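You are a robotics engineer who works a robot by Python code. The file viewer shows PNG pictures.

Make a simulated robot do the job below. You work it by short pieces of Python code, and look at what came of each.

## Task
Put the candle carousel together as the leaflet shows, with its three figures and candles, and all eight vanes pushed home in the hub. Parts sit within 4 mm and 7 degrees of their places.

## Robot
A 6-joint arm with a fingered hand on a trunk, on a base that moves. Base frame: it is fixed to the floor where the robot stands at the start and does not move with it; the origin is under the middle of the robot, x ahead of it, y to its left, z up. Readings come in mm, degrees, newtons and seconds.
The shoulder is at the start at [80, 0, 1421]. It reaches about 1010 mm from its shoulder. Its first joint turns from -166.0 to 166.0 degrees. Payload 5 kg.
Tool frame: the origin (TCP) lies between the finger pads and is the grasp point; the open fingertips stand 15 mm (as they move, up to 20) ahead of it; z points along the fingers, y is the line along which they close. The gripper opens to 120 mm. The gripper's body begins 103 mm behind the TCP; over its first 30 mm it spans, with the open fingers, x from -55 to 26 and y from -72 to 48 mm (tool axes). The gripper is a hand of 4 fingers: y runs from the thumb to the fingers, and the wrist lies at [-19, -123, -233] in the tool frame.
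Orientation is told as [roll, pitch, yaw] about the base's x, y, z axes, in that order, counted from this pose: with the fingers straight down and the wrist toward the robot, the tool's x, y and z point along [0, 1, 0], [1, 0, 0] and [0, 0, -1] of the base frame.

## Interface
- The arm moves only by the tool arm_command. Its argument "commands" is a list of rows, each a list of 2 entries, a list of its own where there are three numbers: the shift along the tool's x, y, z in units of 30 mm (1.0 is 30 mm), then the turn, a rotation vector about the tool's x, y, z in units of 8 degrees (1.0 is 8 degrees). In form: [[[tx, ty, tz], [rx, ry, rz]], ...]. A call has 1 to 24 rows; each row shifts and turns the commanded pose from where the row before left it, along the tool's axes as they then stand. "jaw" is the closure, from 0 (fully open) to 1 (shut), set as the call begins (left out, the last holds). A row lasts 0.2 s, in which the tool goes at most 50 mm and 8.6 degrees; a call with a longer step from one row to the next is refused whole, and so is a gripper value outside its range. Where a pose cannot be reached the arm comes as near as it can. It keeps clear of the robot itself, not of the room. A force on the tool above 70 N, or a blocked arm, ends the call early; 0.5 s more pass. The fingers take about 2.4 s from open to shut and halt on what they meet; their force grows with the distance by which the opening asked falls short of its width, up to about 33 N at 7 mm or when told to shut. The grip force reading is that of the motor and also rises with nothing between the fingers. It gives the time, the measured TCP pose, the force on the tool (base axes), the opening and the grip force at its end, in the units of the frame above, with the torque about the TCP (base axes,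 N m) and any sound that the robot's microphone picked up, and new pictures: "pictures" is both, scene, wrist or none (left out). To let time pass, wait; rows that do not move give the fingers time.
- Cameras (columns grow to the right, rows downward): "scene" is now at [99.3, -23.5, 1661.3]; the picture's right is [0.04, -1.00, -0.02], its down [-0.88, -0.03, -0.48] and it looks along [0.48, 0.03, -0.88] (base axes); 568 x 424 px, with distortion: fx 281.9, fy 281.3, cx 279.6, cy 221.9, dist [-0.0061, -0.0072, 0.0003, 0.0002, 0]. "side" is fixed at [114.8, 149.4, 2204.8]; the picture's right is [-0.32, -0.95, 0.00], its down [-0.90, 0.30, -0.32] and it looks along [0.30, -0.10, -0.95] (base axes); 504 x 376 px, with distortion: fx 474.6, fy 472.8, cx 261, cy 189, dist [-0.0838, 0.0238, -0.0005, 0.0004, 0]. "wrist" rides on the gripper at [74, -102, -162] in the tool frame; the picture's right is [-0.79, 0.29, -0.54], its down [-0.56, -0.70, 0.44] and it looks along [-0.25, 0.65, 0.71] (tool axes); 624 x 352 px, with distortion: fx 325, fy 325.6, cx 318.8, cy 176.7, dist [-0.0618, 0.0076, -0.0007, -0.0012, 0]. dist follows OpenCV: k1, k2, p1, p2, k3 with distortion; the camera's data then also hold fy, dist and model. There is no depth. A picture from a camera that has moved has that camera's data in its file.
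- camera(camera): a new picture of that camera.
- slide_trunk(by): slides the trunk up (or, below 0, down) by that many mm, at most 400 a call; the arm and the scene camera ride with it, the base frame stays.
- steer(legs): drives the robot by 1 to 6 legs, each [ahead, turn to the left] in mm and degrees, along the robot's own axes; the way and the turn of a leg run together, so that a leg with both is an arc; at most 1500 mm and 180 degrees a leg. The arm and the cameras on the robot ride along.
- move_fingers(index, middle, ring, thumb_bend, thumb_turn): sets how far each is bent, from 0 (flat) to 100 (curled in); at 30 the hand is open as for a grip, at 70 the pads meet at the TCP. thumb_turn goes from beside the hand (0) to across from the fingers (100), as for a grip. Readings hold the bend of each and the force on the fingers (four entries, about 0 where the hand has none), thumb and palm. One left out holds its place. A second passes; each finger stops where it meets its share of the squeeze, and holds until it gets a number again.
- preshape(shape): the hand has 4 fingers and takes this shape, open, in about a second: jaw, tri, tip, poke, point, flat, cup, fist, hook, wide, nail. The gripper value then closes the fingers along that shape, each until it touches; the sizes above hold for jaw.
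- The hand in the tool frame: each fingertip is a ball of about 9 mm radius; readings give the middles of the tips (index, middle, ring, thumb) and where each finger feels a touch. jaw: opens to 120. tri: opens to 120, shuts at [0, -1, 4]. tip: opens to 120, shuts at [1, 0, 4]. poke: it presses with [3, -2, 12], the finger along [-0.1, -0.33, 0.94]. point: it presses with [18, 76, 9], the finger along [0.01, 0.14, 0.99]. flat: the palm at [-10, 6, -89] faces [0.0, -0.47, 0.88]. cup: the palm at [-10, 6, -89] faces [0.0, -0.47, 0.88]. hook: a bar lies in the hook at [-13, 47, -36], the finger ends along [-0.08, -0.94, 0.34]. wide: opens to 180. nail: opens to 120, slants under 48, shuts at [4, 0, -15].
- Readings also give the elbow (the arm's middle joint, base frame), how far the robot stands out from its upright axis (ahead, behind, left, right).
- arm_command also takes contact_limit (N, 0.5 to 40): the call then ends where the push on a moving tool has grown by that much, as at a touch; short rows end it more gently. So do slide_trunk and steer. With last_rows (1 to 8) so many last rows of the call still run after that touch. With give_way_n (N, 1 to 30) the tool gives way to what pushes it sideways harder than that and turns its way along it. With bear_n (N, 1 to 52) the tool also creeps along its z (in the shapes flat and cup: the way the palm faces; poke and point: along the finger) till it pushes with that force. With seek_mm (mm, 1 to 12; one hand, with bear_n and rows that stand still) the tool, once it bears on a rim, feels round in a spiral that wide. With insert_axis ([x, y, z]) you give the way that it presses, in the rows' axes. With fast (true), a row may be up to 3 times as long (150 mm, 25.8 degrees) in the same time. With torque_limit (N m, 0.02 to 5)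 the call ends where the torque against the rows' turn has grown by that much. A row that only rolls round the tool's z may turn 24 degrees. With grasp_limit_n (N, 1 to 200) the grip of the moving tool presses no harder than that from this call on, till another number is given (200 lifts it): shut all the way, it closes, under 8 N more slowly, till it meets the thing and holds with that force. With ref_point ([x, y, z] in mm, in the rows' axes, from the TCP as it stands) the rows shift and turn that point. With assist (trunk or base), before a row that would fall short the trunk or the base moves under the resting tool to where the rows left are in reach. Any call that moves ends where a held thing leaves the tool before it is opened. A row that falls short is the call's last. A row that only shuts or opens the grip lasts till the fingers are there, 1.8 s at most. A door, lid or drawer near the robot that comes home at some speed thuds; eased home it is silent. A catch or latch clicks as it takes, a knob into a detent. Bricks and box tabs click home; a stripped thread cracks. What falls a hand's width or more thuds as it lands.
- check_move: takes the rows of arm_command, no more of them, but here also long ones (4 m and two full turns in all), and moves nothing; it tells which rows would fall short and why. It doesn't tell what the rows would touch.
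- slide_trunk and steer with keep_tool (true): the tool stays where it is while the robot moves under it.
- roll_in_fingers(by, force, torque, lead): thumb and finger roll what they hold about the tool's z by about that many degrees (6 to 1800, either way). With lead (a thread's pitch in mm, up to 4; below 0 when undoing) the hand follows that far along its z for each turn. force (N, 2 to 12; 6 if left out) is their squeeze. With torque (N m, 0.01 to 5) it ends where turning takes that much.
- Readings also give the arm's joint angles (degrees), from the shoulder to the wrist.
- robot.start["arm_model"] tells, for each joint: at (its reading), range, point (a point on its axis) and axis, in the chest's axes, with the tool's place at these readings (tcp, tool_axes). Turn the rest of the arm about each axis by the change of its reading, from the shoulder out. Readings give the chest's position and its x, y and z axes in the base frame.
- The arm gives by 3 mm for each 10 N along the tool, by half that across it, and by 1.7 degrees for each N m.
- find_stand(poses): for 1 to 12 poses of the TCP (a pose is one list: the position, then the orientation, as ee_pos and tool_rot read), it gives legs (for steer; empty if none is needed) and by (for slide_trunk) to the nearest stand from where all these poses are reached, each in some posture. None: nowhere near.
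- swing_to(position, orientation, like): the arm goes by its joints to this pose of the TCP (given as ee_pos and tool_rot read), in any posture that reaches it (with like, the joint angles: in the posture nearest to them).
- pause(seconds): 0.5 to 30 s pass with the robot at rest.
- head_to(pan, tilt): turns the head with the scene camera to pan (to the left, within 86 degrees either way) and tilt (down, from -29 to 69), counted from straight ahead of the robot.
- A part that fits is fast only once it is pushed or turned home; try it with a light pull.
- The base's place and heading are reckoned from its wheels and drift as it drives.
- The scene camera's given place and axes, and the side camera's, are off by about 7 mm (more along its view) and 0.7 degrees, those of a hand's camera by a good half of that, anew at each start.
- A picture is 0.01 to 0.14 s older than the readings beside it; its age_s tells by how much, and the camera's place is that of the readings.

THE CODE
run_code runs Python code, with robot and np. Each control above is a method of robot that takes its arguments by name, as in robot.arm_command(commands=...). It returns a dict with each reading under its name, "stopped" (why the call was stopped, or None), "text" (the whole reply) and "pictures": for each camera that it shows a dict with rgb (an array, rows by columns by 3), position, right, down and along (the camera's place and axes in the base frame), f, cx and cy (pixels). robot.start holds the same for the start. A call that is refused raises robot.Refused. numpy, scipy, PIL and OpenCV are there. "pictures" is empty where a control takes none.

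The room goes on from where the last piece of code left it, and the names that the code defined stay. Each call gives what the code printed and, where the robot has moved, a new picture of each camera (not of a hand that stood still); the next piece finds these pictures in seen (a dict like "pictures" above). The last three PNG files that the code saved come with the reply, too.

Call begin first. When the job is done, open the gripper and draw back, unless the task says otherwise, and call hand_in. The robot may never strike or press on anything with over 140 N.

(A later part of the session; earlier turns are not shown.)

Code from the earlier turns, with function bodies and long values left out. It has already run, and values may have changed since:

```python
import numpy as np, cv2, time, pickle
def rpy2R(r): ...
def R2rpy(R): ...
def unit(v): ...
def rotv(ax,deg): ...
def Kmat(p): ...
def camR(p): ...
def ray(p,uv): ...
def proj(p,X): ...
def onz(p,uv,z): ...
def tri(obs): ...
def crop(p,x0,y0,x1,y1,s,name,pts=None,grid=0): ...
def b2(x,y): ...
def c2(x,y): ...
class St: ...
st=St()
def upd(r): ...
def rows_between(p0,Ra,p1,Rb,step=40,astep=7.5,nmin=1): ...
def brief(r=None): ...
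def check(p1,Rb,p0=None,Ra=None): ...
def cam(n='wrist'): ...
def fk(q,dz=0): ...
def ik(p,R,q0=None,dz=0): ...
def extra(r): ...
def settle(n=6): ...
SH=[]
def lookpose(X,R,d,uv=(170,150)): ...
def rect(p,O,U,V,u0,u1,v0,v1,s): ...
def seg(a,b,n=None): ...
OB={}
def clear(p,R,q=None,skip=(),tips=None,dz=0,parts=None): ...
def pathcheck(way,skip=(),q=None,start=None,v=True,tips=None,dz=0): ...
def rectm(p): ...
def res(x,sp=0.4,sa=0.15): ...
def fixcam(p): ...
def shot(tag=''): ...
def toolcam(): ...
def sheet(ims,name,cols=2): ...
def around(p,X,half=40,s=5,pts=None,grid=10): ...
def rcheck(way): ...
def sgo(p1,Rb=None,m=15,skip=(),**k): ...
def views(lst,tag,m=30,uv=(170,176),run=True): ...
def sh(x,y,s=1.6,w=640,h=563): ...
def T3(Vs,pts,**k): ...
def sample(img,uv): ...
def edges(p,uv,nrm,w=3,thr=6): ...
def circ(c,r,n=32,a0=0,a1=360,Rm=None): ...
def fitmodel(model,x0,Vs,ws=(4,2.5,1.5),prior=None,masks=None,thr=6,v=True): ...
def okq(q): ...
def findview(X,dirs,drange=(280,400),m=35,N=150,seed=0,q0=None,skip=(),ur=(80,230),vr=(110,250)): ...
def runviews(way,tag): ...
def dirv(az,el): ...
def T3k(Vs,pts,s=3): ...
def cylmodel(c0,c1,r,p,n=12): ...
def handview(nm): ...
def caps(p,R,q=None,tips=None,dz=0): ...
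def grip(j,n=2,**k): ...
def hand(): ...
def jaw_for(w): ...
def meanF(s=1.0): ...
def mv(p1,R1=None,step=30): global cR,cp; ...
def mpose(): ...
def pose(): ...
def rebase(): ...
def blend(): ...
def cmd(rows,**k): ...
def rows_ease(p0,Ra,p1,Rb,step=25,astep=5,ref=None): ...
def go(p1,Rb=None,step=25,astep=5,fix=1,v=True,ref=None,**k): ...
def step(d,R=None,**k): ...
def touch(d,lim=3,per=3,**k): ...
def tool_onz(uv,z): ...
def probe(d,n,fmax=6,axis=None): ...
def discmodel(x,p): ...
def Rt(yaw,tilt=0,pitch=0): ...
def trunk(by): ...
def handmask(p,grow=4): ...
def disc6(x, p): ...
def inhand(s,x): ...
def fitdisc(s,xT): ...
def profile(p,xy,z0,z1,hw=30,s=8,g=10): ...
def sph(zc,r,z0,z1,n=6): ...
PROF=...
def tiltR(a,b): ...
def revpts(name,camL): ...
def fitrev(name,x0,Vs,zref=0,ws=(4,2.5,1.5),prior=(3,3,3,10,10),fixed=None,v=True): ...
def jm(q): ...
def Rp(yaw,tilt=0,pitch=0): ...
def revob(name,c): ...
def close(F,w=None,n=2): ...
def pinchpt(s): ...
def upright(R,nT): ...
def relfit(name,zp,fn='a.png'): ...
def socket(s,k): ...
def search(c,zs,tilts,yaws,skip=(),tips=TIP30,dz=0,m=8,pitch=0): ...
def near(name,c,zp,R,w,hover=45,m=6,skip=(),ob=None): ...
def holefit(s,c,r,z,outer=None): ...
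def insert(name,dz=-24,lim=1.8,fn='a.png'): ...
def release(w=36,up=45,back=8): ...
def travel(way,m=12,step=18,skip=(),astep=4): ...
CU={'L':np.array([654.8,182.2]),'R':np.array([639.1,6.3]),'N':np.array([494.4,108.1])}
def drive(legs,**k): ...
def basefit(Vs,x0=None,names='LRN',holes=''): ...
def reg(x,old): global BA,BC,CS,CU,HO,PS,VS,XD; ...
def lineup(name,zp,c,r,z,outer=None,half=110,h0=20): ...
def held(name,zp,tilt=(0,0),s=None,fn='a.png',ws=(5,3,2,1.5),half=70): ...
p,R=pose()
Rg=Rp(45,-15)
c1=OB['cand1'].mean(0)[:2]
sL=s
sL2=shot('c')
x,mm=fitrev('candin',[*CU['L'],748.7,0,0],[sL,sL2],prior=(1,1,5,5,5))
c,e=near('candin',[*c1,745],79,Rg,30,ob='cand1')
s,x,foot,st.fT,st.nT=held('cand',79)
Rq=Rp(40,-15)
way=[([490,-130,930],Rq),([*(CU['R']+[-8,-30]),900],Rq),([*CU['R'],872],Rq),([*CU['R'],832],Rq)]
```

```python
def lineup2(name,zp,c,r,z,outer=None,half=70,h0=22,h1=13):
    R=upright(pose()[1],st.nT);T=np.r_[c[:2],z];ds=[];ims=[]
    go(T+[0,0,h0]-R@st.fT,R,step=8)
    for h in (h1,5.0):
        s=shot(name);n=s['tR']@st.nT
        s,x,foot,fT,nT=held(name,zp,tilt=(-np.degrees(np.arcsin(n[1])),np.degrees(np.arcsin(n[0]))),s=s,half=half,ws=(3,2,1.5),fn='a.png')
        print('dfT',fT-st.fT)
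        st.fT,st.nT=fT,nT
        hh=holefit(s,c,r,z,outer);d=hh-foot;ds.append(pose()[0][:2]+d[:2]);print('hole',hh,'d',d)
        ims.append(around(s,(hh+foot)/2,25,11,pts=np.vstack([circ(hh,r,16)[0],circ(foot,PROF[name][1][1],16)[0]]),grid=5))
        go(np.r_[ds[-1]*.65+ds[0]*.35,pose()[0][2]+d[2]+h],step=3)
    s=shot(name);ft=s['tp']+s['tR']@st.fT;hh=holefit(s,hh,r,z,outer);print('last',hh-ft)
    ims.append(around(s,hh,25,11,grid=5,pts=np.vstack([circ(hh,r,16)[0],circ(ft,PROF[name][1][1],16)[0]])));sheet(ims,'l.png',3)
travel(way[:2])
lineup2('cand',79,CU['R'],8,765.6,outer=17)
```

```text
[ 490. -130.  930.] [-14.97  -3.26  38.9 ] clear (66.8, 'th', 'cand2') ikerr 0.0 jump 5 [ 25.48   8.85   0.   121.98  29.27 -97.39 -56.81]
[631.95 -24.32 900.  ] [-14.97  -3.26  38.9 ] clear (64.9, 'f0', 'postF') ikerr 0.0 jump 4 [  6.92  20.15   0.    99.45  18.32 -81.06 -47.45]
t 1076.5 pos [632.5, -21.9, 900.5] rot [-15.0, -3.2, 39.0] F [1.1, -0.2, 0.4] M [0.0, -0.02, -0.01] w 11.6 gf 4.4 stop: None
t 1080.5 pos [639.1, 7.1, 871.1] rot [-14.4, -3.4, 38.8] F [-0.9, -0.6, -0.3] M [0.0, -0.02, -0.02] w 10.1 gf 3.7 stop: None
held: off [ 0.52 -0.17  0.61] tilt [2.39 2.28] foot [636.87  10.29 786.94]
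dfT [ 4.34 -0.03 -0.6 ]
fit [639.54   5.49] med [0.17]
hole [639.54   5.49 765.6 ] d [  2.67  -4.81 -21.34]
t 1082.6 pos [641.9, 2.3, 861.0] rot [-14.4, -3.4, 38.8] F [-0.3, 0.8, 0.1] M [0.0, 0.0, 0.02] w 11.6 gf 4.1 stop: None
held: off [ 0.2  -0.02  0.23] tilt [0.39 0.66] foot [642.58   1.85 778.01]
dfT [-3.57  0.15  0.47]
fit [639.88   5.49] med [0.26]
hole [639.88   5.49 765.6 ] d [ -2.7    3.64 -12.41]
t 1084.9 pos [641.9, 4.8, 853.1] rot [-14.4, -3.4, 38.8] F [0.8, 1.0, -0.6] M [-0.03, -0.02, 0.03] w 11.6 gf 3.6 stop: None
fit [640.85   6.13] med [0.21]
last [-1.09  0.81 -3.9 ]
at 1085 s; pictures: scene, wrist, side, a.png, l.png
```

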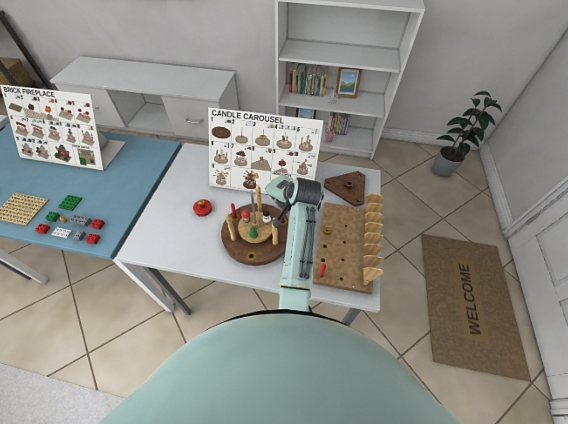

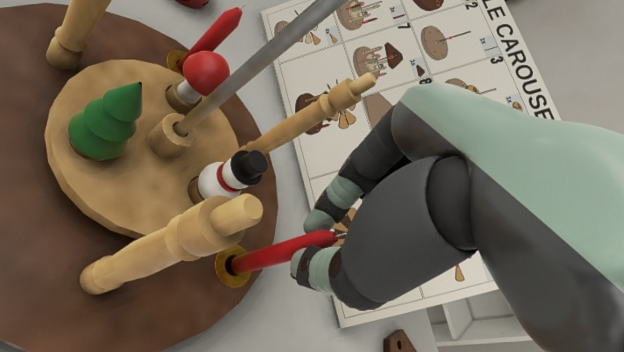

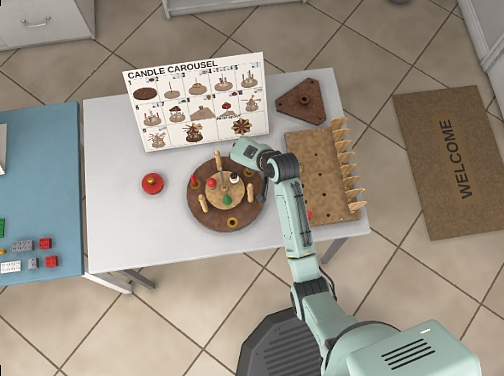

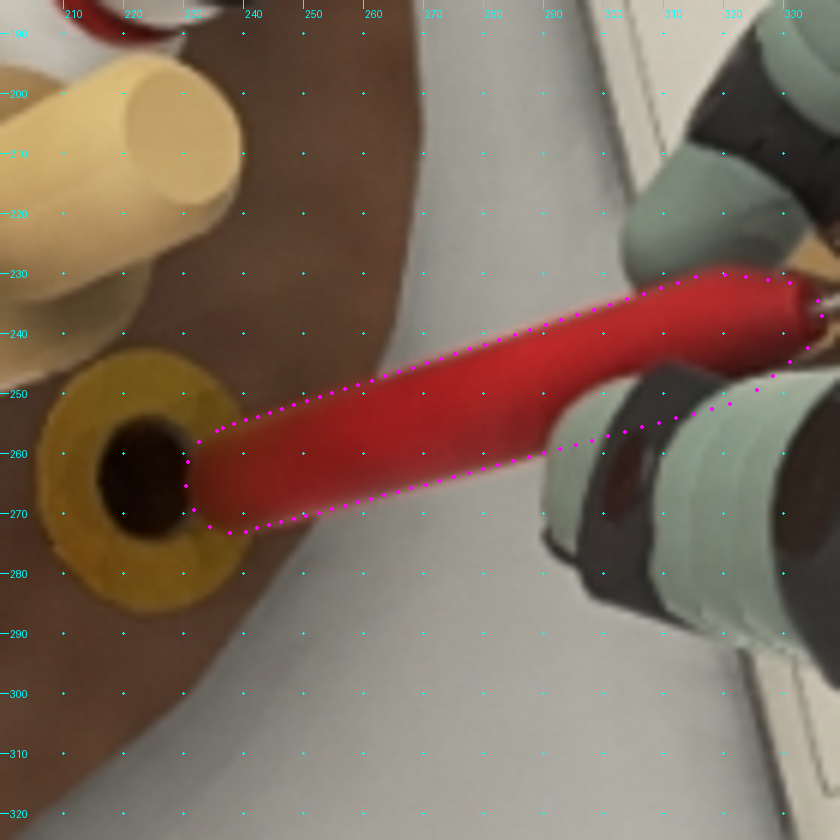

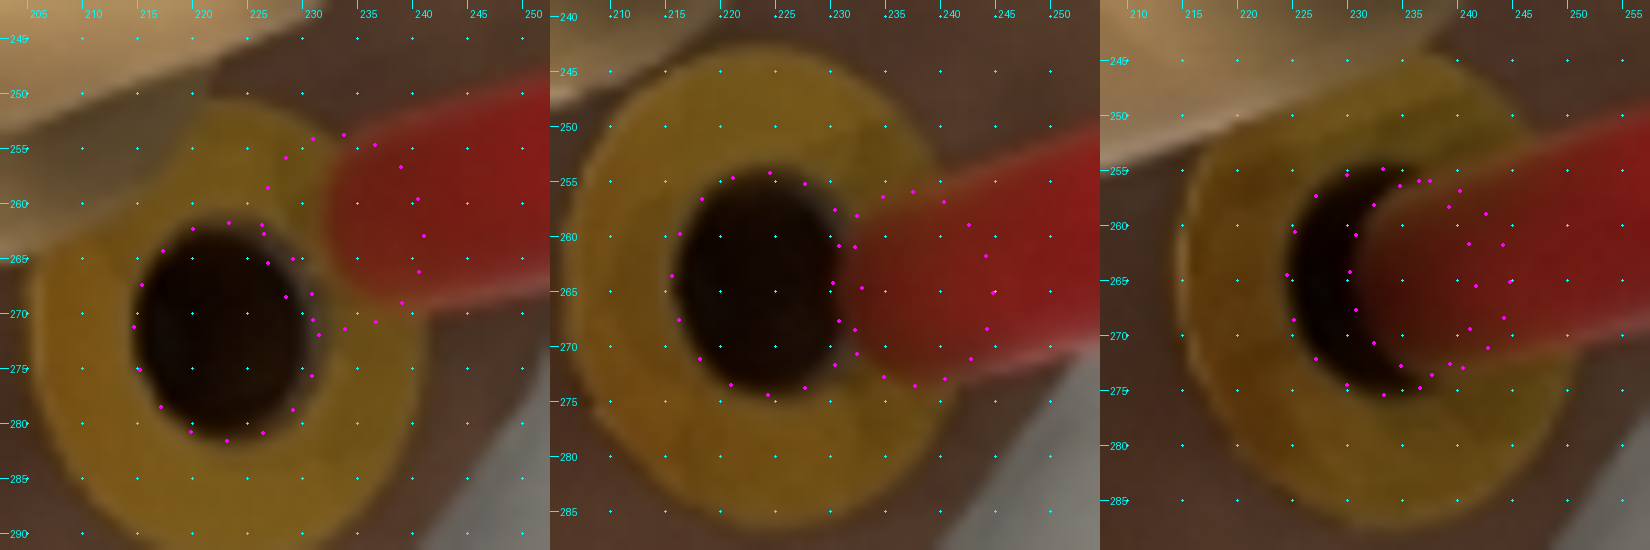

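```python
step([-0.5,0.4,0])
insert('cand',dz=-28)
touch([0,0,-6],lim=2.2,per=.7)
s=shot('cand');foot=s['tp']+s['tR']@st.fT;print(foot);hand()
```

```text
t 1085.9 pos [640.2, 5.2, 853.5] rot [-14.4, -3.4, 38.8] F [-1.1, 0.7, -0.9] M [0.01, 0.0, 0.03] w 11.6 gf 3.9 stop: None
   >> stopped in row 21: the force on the tool changed by as much as was asked; the commanded pose now lies on the row's line, as far along as the tool got
t 1090.6 pos [638.9, 4.6, 831.4] rot [-14.4, -3.4, 38.8] F [0.7, 0.2, 0.2] M [-0.01, 0.02, 0.01] w 9.7 gf 4.1 stop: stopped in row 21: the force on the tool changed by as much as was asked; the commanded pose now lies on the row's line, as far along as the tool got
   moved [ -1.29  -0.1  -22.67] meanF [0.37 0.13 0.4 ]
foot [638.87   5.12 747.94]
  w 9.4 gf 4.0 ff [3.7, 0.0, 0.0, 0.0, 3.7, 0.1] tips [[2.1, 12.3, 4.5], [-11.3, -3.1, -65.7], [-32.0, -7.3, -72.6], [1.6, -14.8, 3.4]] [[2.0, 6.1, 5.5], None, None, [1.3, -7.4, 4.3]]
   >> stopped in row 5: the force on the tool changed by as much as was asked; the commanded pose now lies on the row's line, as far along as the tool got
t 1093.2 pos [640.3, 5.4, 831.0] rot [-14.4, -3.4, 38.8] F [-1.1, -0.4, 1.4] M [-0.01, 0.0, -0.02] w 9.3 gf 3.5 stop: stopped in row 5: the force on the tool changed by as much as was asked; the commanded pose now lies on the row's line, as far along as the tool got
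   moved [ 1.5  0.8 -0.5] meanF [ 0.17 -0.29  0.72]
[640.03   5.65 747.1 ]
  w 9.3 gf 3.8 ff [3.6, 0.0, 0.0, 0.0, 3.8, 0.0] tips [[2.1, 12.3, 4.5], [-11.3, -3.1, -65.7], [-32.0, -7.3, -72.6], [0.3, -14.7, 3.6]] [[2.3, 5.5, 5.5], None, None, [0.9, -6.8, 4.4]]
at 1094 s; pictures: scene, wrist, side, a.png
```

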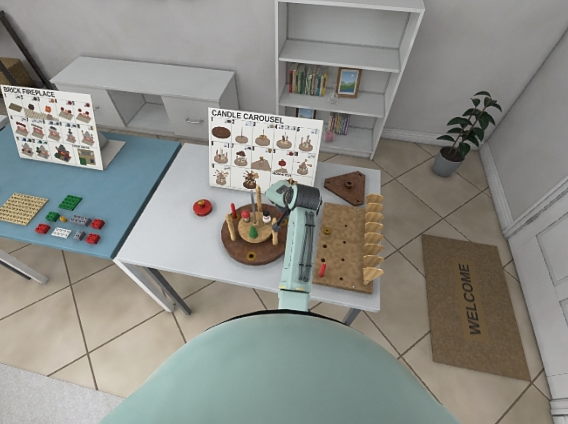

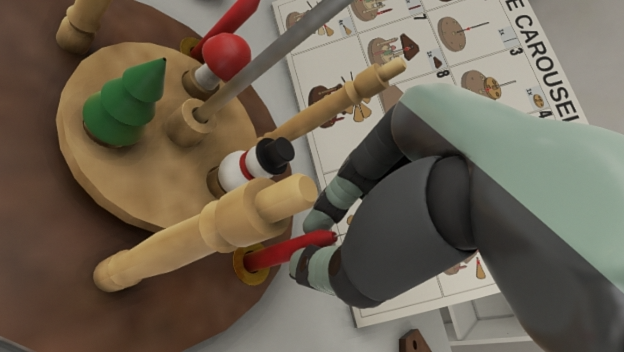

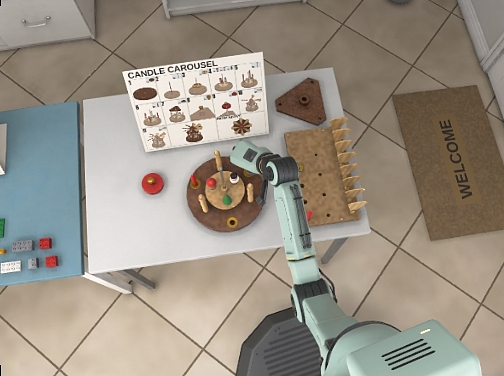

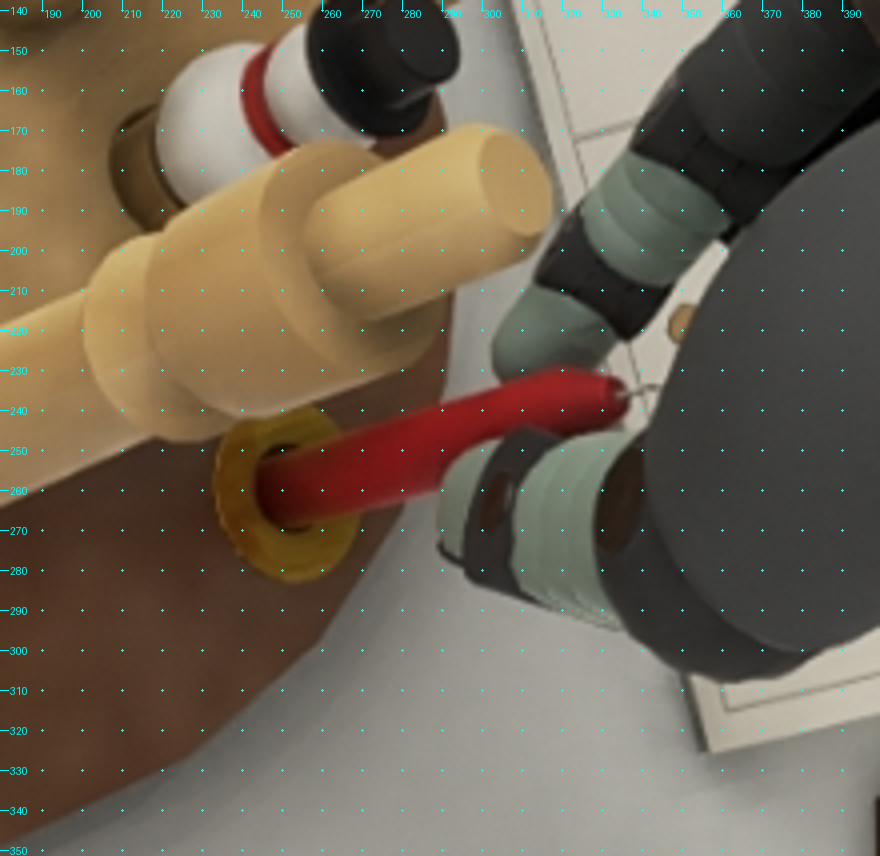

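```python
release(30)
OB['candR']=revob('cand',[*CU['R'],748])
sR=shot('c')
x,mm=fitrev('candin',[*CU['L'],748.7,0,0],[sL,sL2,sR],prior=(1,1,5,5,5));print(x)
sheet([around(q,[*CU['L'],800],60,7,pts=mm(q)) for q in (sL,sR)],'b.png')
c2=OB['cand2'].mean(0)[:2];Rg=Rp(55,-15);p,R=pose()
way=[([630,-40,920],R),([500,-120,930],Rp(50,-15)),([*c2,900],Rg)]
travel(way)
c,e=near('candin',[*c2,745],79,Rg,30,ob='cand2')
```

```text
w 28.9 gf 0.1 ff [0.1, 0.0, 0.0, 0.1, 0.0, 0.0] tips [[1.2, 23.5, 4.2], [-11.2, -3.8, -54.3], [-32.2, -8.5, -66.1], [0.3, -25.1, 4.2]] 
t 1100.7 pos [637.0, 7.0, 882.9] rot [-14.4, -3.4, 38.8] F [0.3, -0.4, 0.4] M [-0.03, 0.02, -0.01] w 28.9 gf 0.0 stop: None
fit [654.65 182.25 750.84   0.88   0.29] med [0.32, 0.33, 0.24]
[654.65 182.25 750.84   0.88   0.29]
[630. -40. 920.] [-14.4  -3.4  38.8] clear (39.1, 'f0', 'candR') ikerr 0.0 jump 4 [ 11.02  21.03   0.   102.55  21.71 -85.72 -48.69]
[ 500. -120.  930.] [-14.97  -3.26  48.9 ] clear (70.5, 'f0', 'candR') ikerr 0.0 jump 3 [  28.38   11.93    0.    118.05   36.88 -101.72  -65.18]
[ 432.31 -124.41  900.  ] [-14.97  -3.26  53.9 ] clear (41.5, 'th', 'cand2') ikerr 0.0 jump 5 [  34.96    4.08    0.    122.45   41.85 -104.83  -74.69]
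t 1116.0 pos [431.8, -122.4, 899.9] rot [-15.2, -3.4, 53.9] F [0.2, 0.5, -0.4] M [-0.04, 0.0, 0.01] w 28.8 gf 0.0 stop: None
[ 432.29 -123.71  873.37] [-14.97  -3.26  53.9 ] clear (77.6, 'th', 'vane0') ikerr 0.0 jump 2 [ 31.58   1.86   0.   119.78  38.79 -99.64 -76.19]
[ 432.29 -123.71  828.37] [-14.97  -3.26  53.9 ] clear (68.5, 'th', 'vane0') ikerr 0.0 jump 3 [ 31.67  -0.46   0.   114.32  38.27 -93.61 -81.12]
t 1119.4 pos [431.3, -125.1, 873.7] rot [-15.2, -3.4, 53.9] F [0.6, -0.2, -1.3] M [0.01, 0.01, 0.01] w 28.8 gf 0.1 stop: None
fit [ 432.82 -123.55  745.      0.22    0.02] med [0.17]
hover err [ 0.5   0.86 -0.  ]
t 1123.5 pos [432.3, -125.2, 828.3] rot [-15.2, -3.3, 53.9] F [-0.3, 0.1, 0.6] M [-0.03, -0.04, 0.0] w 28.8 gf 0.1 stop: None
fit [ 433.02 -124.37  824.      0.26    0.12] med [0.15]
pinch err [0.69 1.6  0.17]
at 1124 s; pictures: scene, wrist, side, b.png, a.png
```

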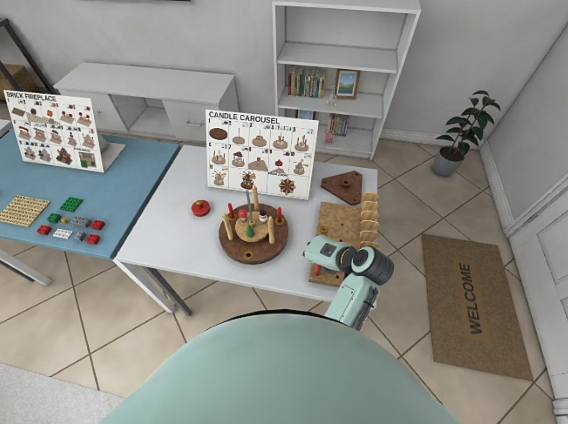

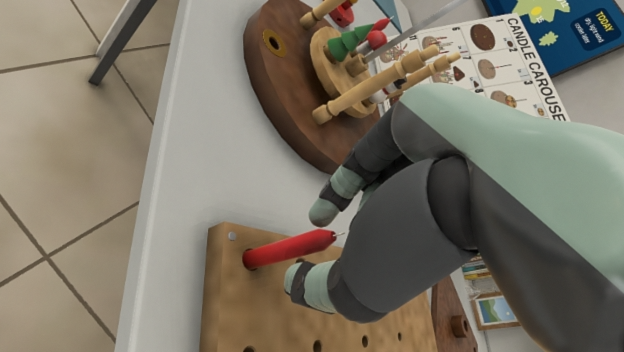

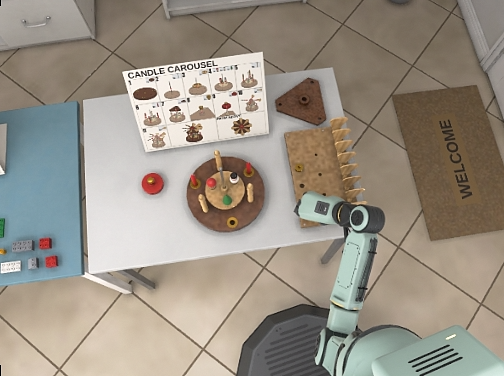

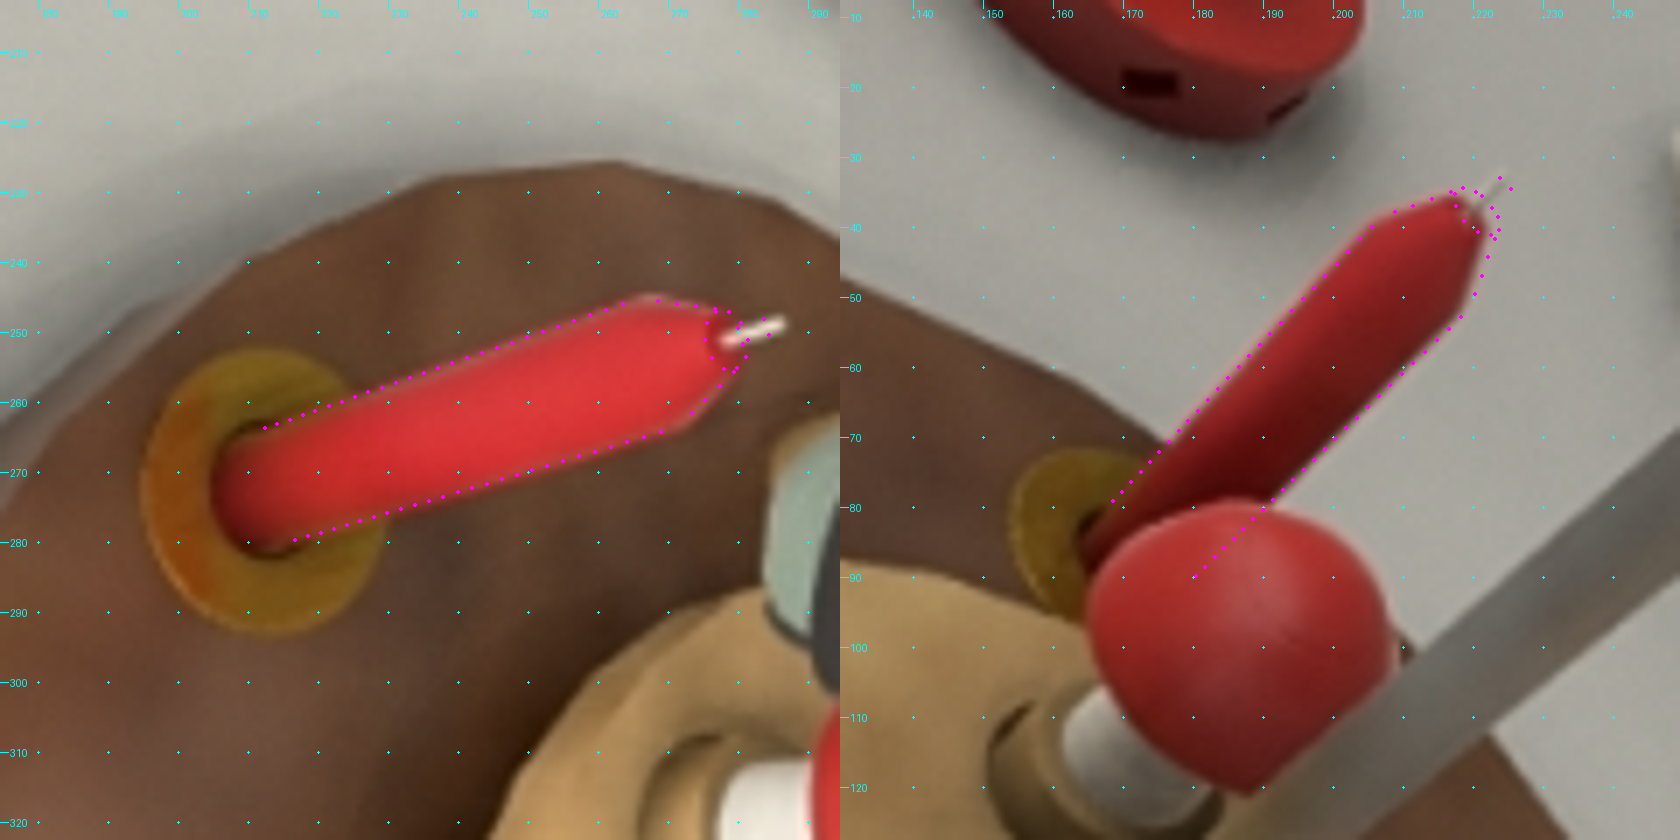

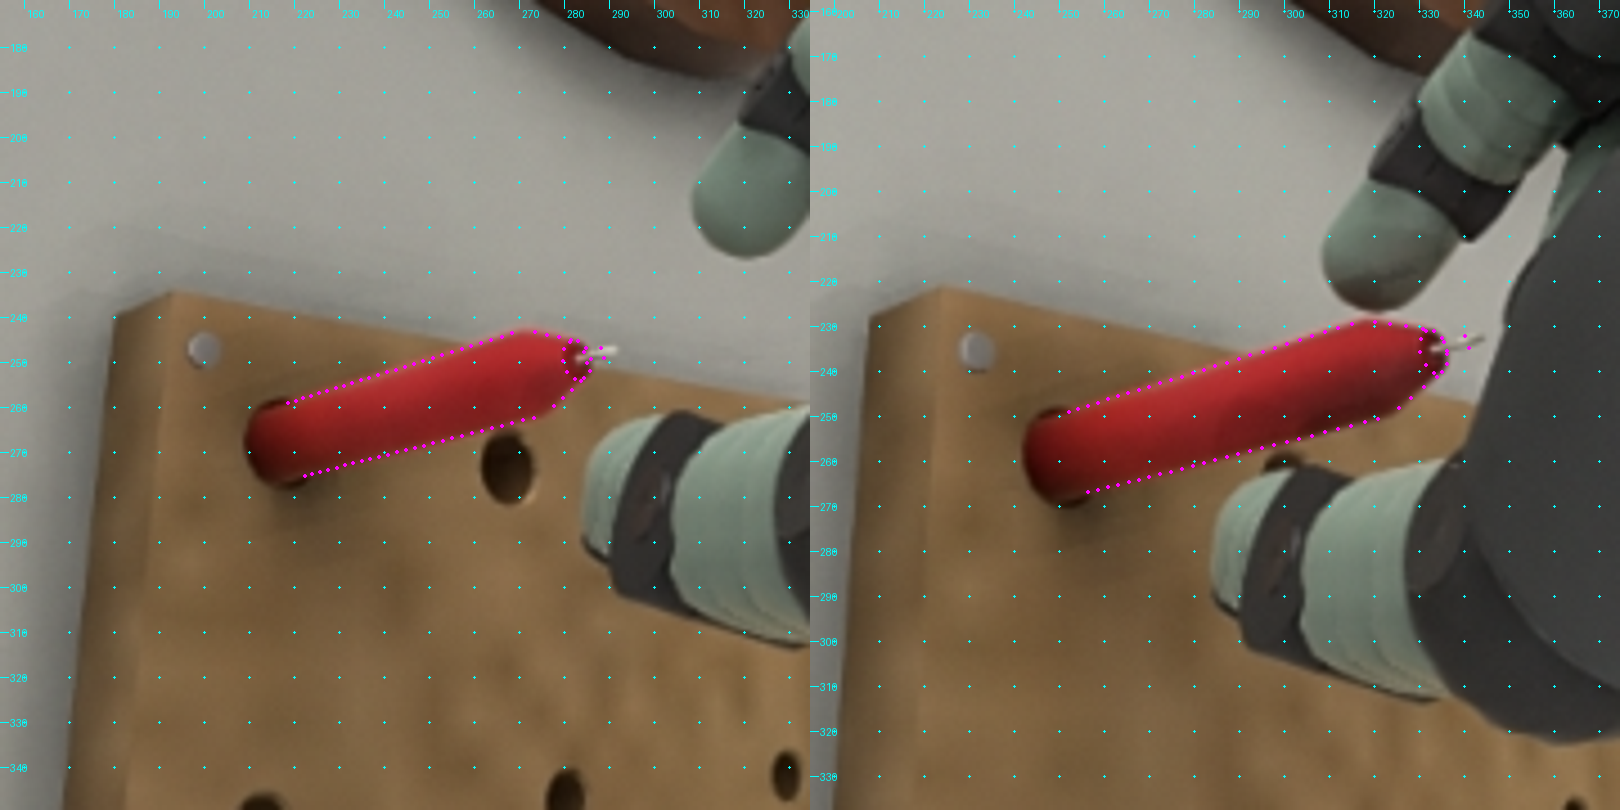

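```python
step(e*[.7,.7,0]);close(4,w=20);hand()
touch([0,0,24],lim=2.5,per=1.5);step([0,0,45]);hand()
s,x,foot,st.fT,st.nT=held('cand',79)
Rq=Rp(75,-15)
way=[([440,-100,905],Rp(60,-15)),([*(CU['N']+[-35,-30]),900],Rq),([*CU['N'],872],Rq),([*CU['N'],832],Rq)]
o=pathcheck(way);print(rcheck([(np.array(a,float),b) for a,b in way]))
```

```text
t 1124.7 pos [431.7, -123.2, 827.4] rot [-15.2, -3.3, 54.0] F [0.2, 0.0, 0.3] M [-0.02, -0.01, 0.01] w 28.8 gf 0.1 stop: None
  w 19.1 gf 0.1 ff [0.0, 0.1, 0.0, 0.0, 0.1, 0.0] tips [[1.2, 18.7, 5.4], [-10.7, -4.6, -54.5], [-33.4, -8.0, -66.1], [-0.1, -19.8, 4.2]] 
  w 9.0 gf 3.4 ff [3.5, 0.0, 0.1, 0.0, 3.7, 0.1] tips [[1.8, 14.7, 5.3], [-10.7, -5.0, -59.7], [-33.2, -8.9, -69.1], [-0.5, -14.8, 3.7]] [[1.7, 6.3, 4.9], None, None, [-0.4, -7.5, 4.1]]
  w 8.7 gf 3.8 ff [4.3, 0.0, 0.1, 0.0, 4.4, 0.0] tips [[1.8, 14.7, 5.3], [-10.4, -4.1, -65.3], [-32.5, -7.0, -74.0], [-0.5, -14.8, 3.7]] [[1.6, 6.5, 5.3], None, None, [0.0, -6.7, 3.7]]
  w 8.7 gf 3.8 ff [4.3, 0.0, 0.1, 0.0, 4.4, 0.0] tips [[1.8, 14.7, 5.3], [-10.4, -4.1, -65.3], [-32.5, -7.0, -74.0], [-0.5, -14.8, 3.7]] [[1.6, 6.5, 5.3], None, None, [0.0, -6.7, 3.7]]
t 1133.4 pos [432.2, -124.0, 851.8] rot [-15.3, -3.2, 53.9] F [0.6, 1.0, -0.1] M [-0.02, 0.01, -0.02] w 8.6 gf 4.4 stop: None
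   moved [-0.41 -1.25 23.64] meanF [-0.21  0.19  0.1 ]
t 1137.2 pos [432.4, -121.8, 894.1] rot [-15.2, -3.3, 53.9] F [-0.3, -0.7, 0.6] M [-0.01, 0.04, 0.03] w 9.8 gf 4.1 stop: None
  w 9.8 gf 4.1 ff [4.1, 0.0, 0.0, 0.0, 4.2, 0.0] tips [[1.3, 14.3, 4.1], [-10.4, -4.1, -65.3], [-32.5, -7.0, -74.0], [0.4, -14.5, 4.2]] [[2.5, 8.2, 5.2], None, None, [1.3, -5.5, 3.8]]
held: off [0.05 0.88 0.21] tilt [-0.55  0.69] foot [ 432.28 -121.93  810.39]
[ 440. -100.  905.] [-14.97  -3.26  58.9 ] clear (102.6, 'th', 'vane0') ikerr 0.0 jump 2 [  28.35    4.83    0.    122.14   40.25 -104.75  -73.85]
[460.35  77.63 900.  ] [-14.97  -3.26  73.9 ] clear (62.1, 'f2', 'postR') ikerr 0.0 jump 4 [  3.24   4.87   0.   120.68  35.39 -98.83 -68.06]
[495.35 107.63 872.  ] [-14.97  -3.26  73.9 ] clear (42.3, 'f2', 'postL') ikerr 0.0 jump 4 [ -1.22   7.53   0.   111.99  32.96 -91.74 -68.33]
[495.35 107.63 832.  ] [-14.97  -3.26  73.9 ] clear (34.4, 'f2', 'tree') ikerr 0.0 jump 3 [ -1.13   5.62   0.   107.29  33.07 -86.23 -72.  ]
(True, 'every row is in reach')
at 1137 s; pictures: scene, wrist, side, a.png
```

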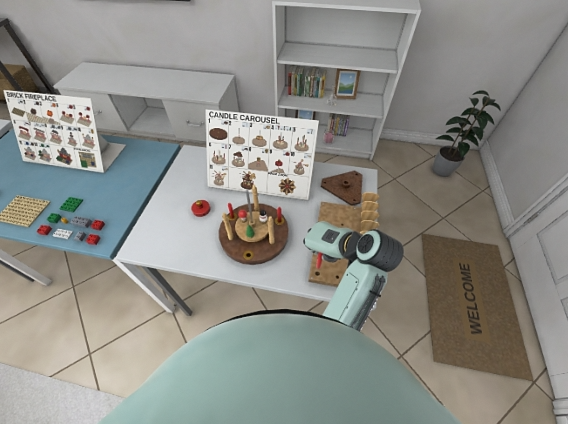

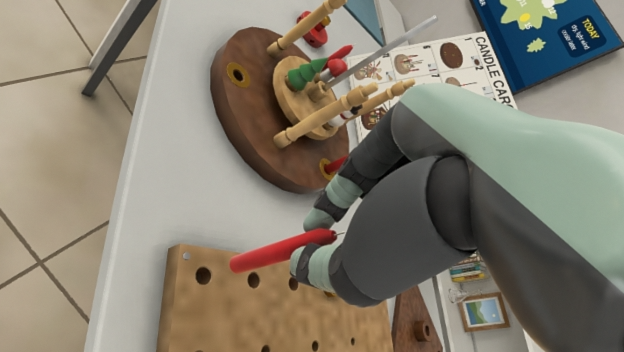

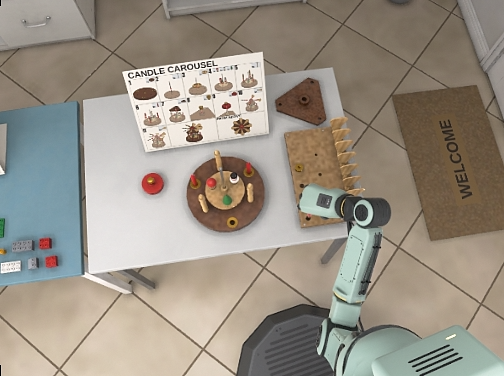

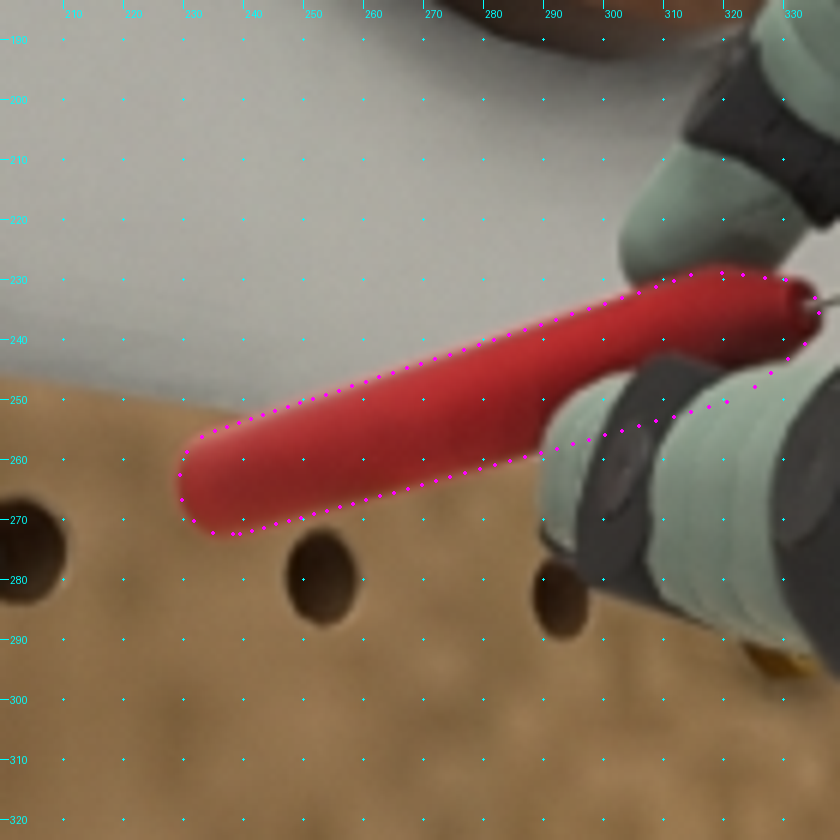

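```python
travel(way[:2])
lineup2('cand',79,CU['N'],8,765.6,outer=17,h0=30,h1=14)
```

```text
[ 440. -100.  905.] [-14.97  -3.26  58.9 ] clear (102.6, 'th', 'vane0') ikerr 0.0 jump 2 [  28.35    4.83    0.    122.14   40.25 -104.75  -73.85]
[460.35  77.63 900.  ] [-14.97  -3.26  73.9 ] clear (62.1, 'f2', 'postR') ikerr 0.0 jump 4 [  3.24   4.87   0.   120.68  35.39 -98.83 -68.06]
t 1147.0 pos [461.3, 78.3, 900.8] rot [-14.9, -3.3, 73.9] F [0.7, -0.6, -0.9] M [0.0, 0.0, 0.02] w 9.0 gf 4.0 stop: None
t 1152.8 pos [495.7, 106.7, 878.5] rot [-15.4, -3.9, 74.0] F [0.1, 1.1, -0.1] M [0.0, 0.01, 0.0] w 9.0 gf 3.7 stop: None
held: off [1.08 1.66 2.08] tilt [-0.73  0.66] foot [495.62 107.42 796.11]
dfT [ 0.15 -0.32 -1.34]
fit [494.93 107.27] med [0.23]
hole [494.93 107.27 765.6 ] d [ -0.69  -0.15 -30.51]
t 1156.6 pos [495.3, 108.2, 861.9] rot [-15.4, -3.9, 74.0] F [-0.5, 0.1, 0.2] M [0.01, -0.02, -0.02] w 11.0 gf 4.1 stop: None
held: off [1.01 0.63 1.42] tilt [-1.73  0.41] foot [496.37 106.1  779.88]
dfT [-1.58 -1.89  0.31]
fit [495.07 108.05] med [0.23]
hole [495.07 108.05 765.6 ] d [ -1.3    1.96 -14.28]
t 1159.0 pos [495.2, 107.8, 852.4] rot [-15.4, -3.9, 74.0] F [-0.5, 0.4, 0.2] M [0.02, 0.02, -0.02] w 10.6 gf 3.9 stop: None
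fit [495.8  107.03] med [0.23]
last [ 0.41  0.68 -4.6 ]
at 1159 s; pictures: scene, wrist, side, a.png, l.png
```

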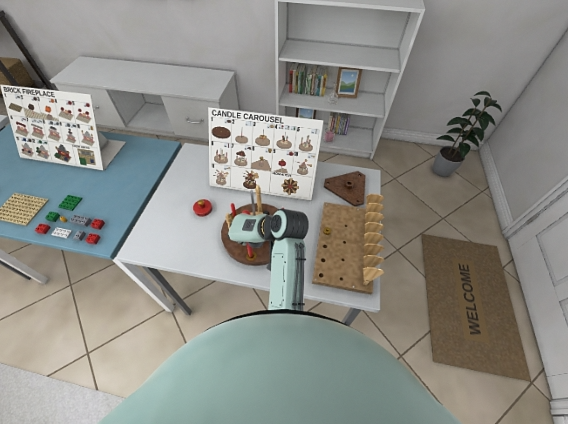

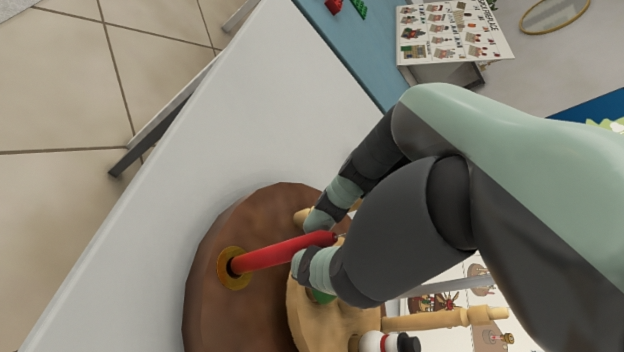

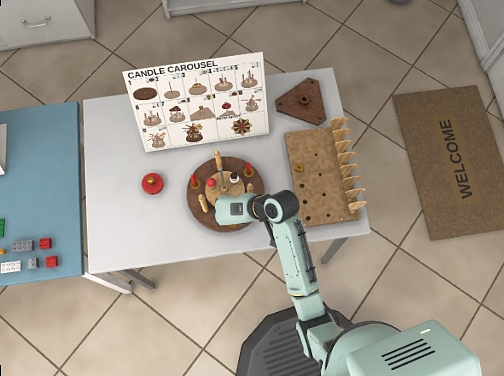

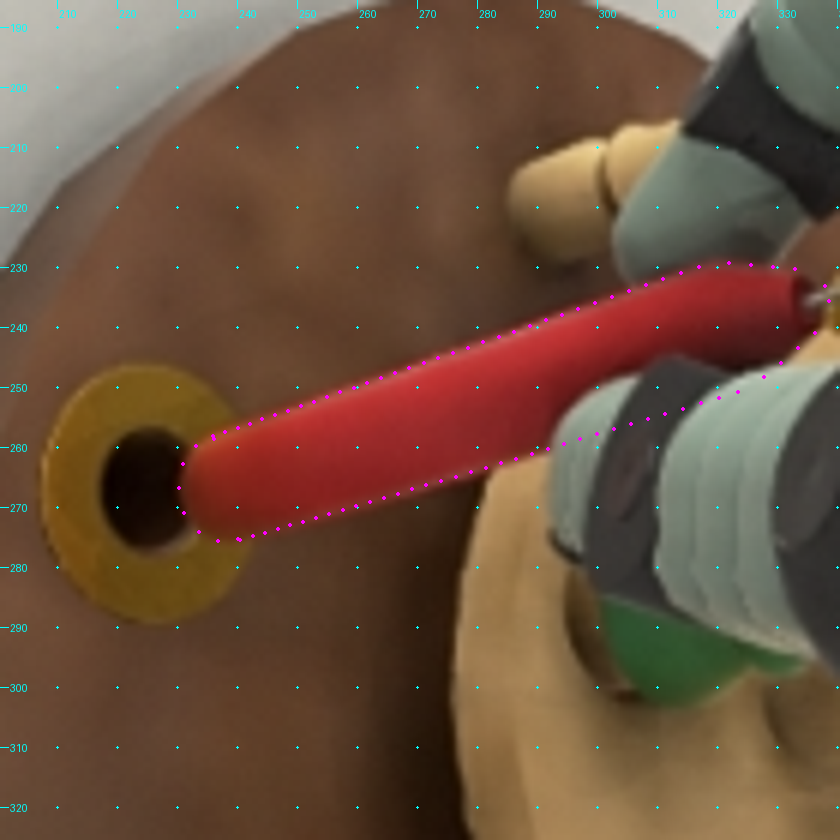

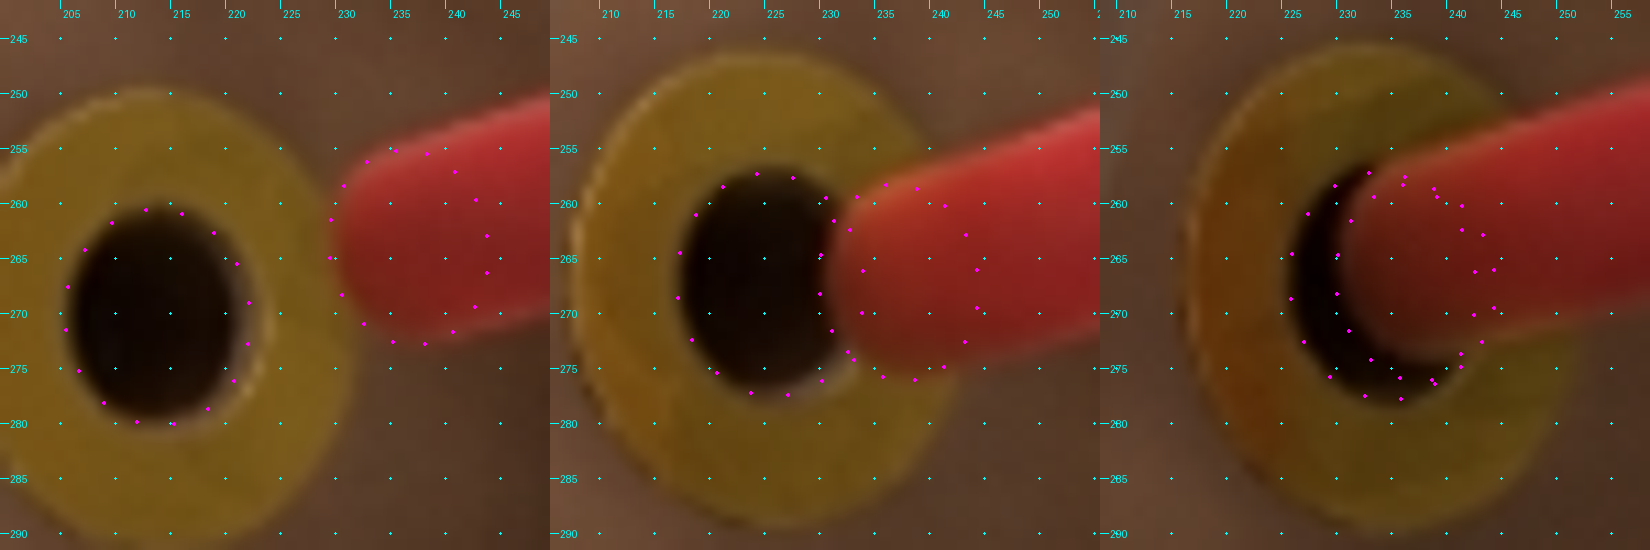

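```python
s=SH[-1];d=np.array(s['down']);d[2]=0;d=unit(d);print(d)
step(d*1.0)
insert('cand',dz=-28)
touch([0,0,-6],lim=2.2,per=.7)
s=shot('cand');foot=s['tp']+s['tR']@st.fT;print(foot);hand()
```

```text
[ 0.47 -0.89  0.  ]
t 1160.3 pos [494.9, 108.0, 851.9] rot [-15.4, -3.9, 74.0] F [0.1, 0.3, -0.4] M [0.0, 0.0, 0.01] w 11.1 gf 4.0 stop: None
   >> stopped in row 6: the force on the tool changed by as much as was asked; the commanded pose now lies on the row's line, as far along as the tool got
t 1162.0 pos [495.8, 106.1, 848.1] rot [-15.4, -3.9, 74.0] F [-0.4, -0.3, 1.0] M [-0.01, 0.04, 0.01] w 11.5 gf 4.4 stop: stopped in row 6: the force on the tool changed by as much as was asked; the commanded pose now lies on the row's line, as far along as the tool got
   moved [ 1.12 -1.07 -4.33] meanF [ 0.16  0.02 -0.14]
foot [496.09 104.92 766.17]
  w 11.5 gf 4.3 ff [3.9, 0.0, 0.0, 0.0, 4.0, 0.0] tips [[2.8, 14.0, 5.3], [-10.4, -4.1, -65.3], [-32.5, -7.0, -74.0], [0.1, -15.2, 3.0]] [[2.2, 6.6, 3.6], None, None, [0.3, -7.6, 4.1]]
t 1165.0 pos [495.3, 108.5, 844.2] rot [-15.4, -3.9, 74.0] F [-0.7, 0.0, 0.4] M [0.01, -0.02, 0.01] w 10.7 gf 4.1 stop: None
   moved [-0.5  2.4 -3.9] meanF [-0.17 -0.13 -0.24]
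[495.56 106.81 761.3 ]
  w 10.7 gf 4.3 ff [3.4, 0.1, 0.0, 0.0, 3.4, 0.0] tips [[2.8, 14.0, 5.3], [-10.4, -4.1, -65.3], [-32.5, -7.0, -74.0], [0.9, -14.8, 2.7]] [[1.6, 7.0, 3.7], None, None, [0.8, -7.2, 4.5]]
at 1166 s; pictures: scene, wrist, side, a.png
```

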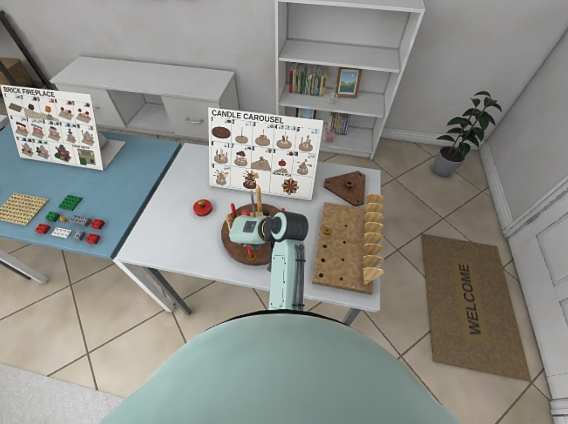

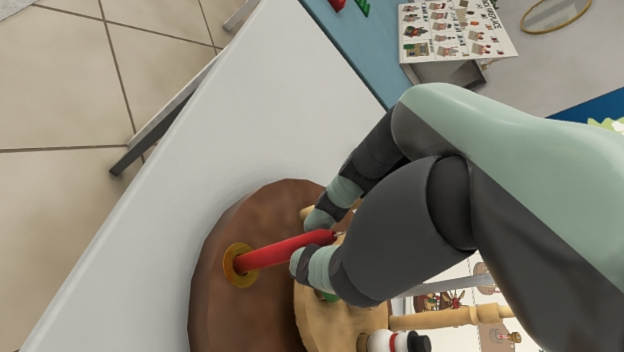

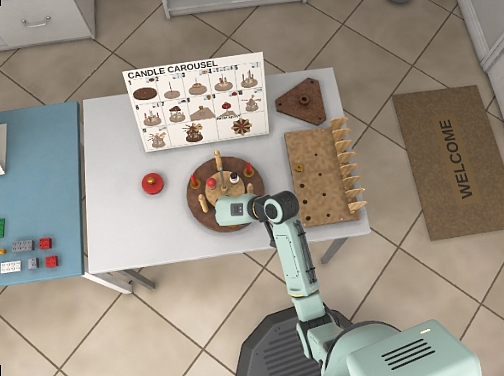

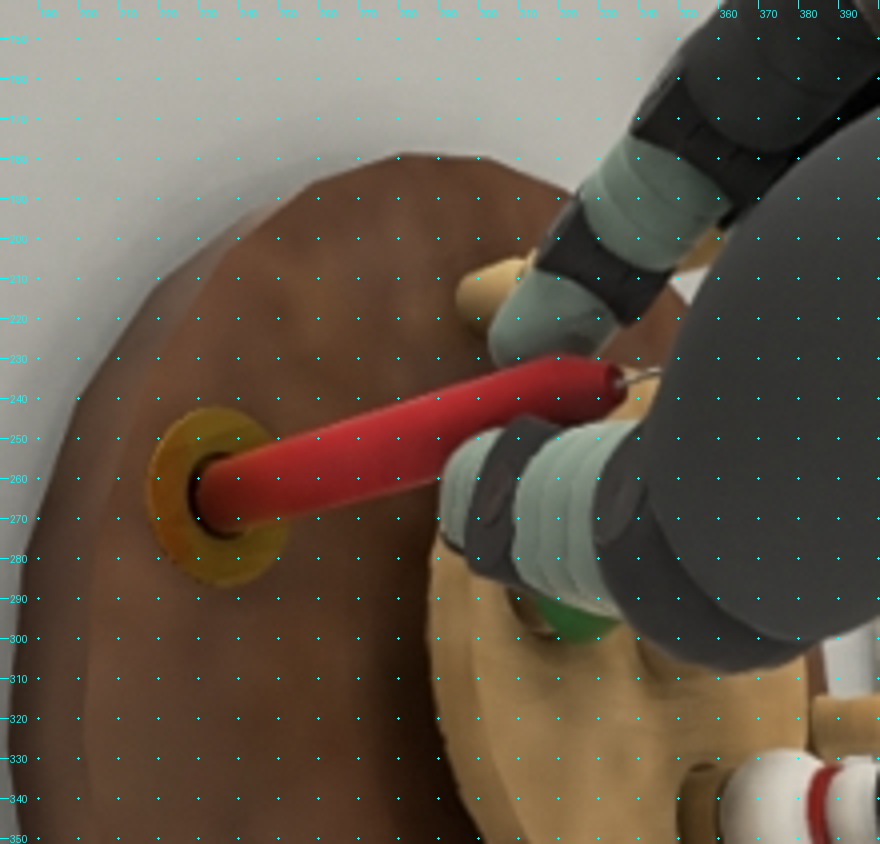

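```python
insert('cand',dz=-20,lim=2.0)
touch([0,0,-6],lim=2.2,per=.7)
s=shot('cand');foot=s['tp']+s['tR']@st.fT;print(foot);hand()
```

```text
>> stopped in row 13: the force on the tool changed by as much as was asked; the commanded pose now lies on the row's line, as far along as the tool got
t 1169.2 pos [493.8, 108.3, 832.6] rot [-15.4, -3.9, 74.0] F [0.9, 0.6, 0.3] M [0.0, 0.01, -0.03] w 8.2 gf 4.2 stop: stopped in row 13: the force on the tool changed by as much as was asked; the commanded pose now lies on the row's line, as far along as the tool got
   moved [-1.9  2.2 -9.5] meanF [-0.13 -0.01  0.  ]
foot [495.09 105.73 750.44]
  w 8.2 gf 3.2 ff [3.9, 0.1, 0.0, 0.1, 3.7, 0.1] tips [[2.8, 14.0, 5.3], [-10.4, -4.1, -65.3], [-32.5, -7.0, -74.0], [0.1, -15.8, 4.0]] [[1.9, 7.1, 5.3], None, None, [0.2, -6.6, 3.5]]
   >> stopped in row 4: the force on the tool changed by as much as was asked; the commanded pose now lies on the row's line, as far along as the tool got
t 1171.5 pos [493.4, 108.8, 832.4] rot [-15.4, -3.9, 74.0] F [0.0, 0.1, 1.3] M [0.01, -0.01, 0.01] w 8.0 gf 3.7 stop: stopped in row 4: the force on the tool changed by as much as was asked; the commanded pose now lies on the row's line, as far along as the tool got
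   moved [-0.5  0.4 -0.3] meanF [0.01 0.06 1.15]
[494.01 106.83 749.92]
  w 8.0 gf 4.4 ff [3.9, 0.1, 0.0, 0.1, 3.9, 0.0] tips [[2.8, 14.0, 5.3], [-10.4, -4.1, -65.3], [-32.5, -7.0, -74.0], [0.1, -15.8, 4.0]] [[2.4, 7.0, 4.8], None, None, [0.0, -6.4, 3.9]]
at 1172 s; pictures: scene, wrist, side, a.png
```

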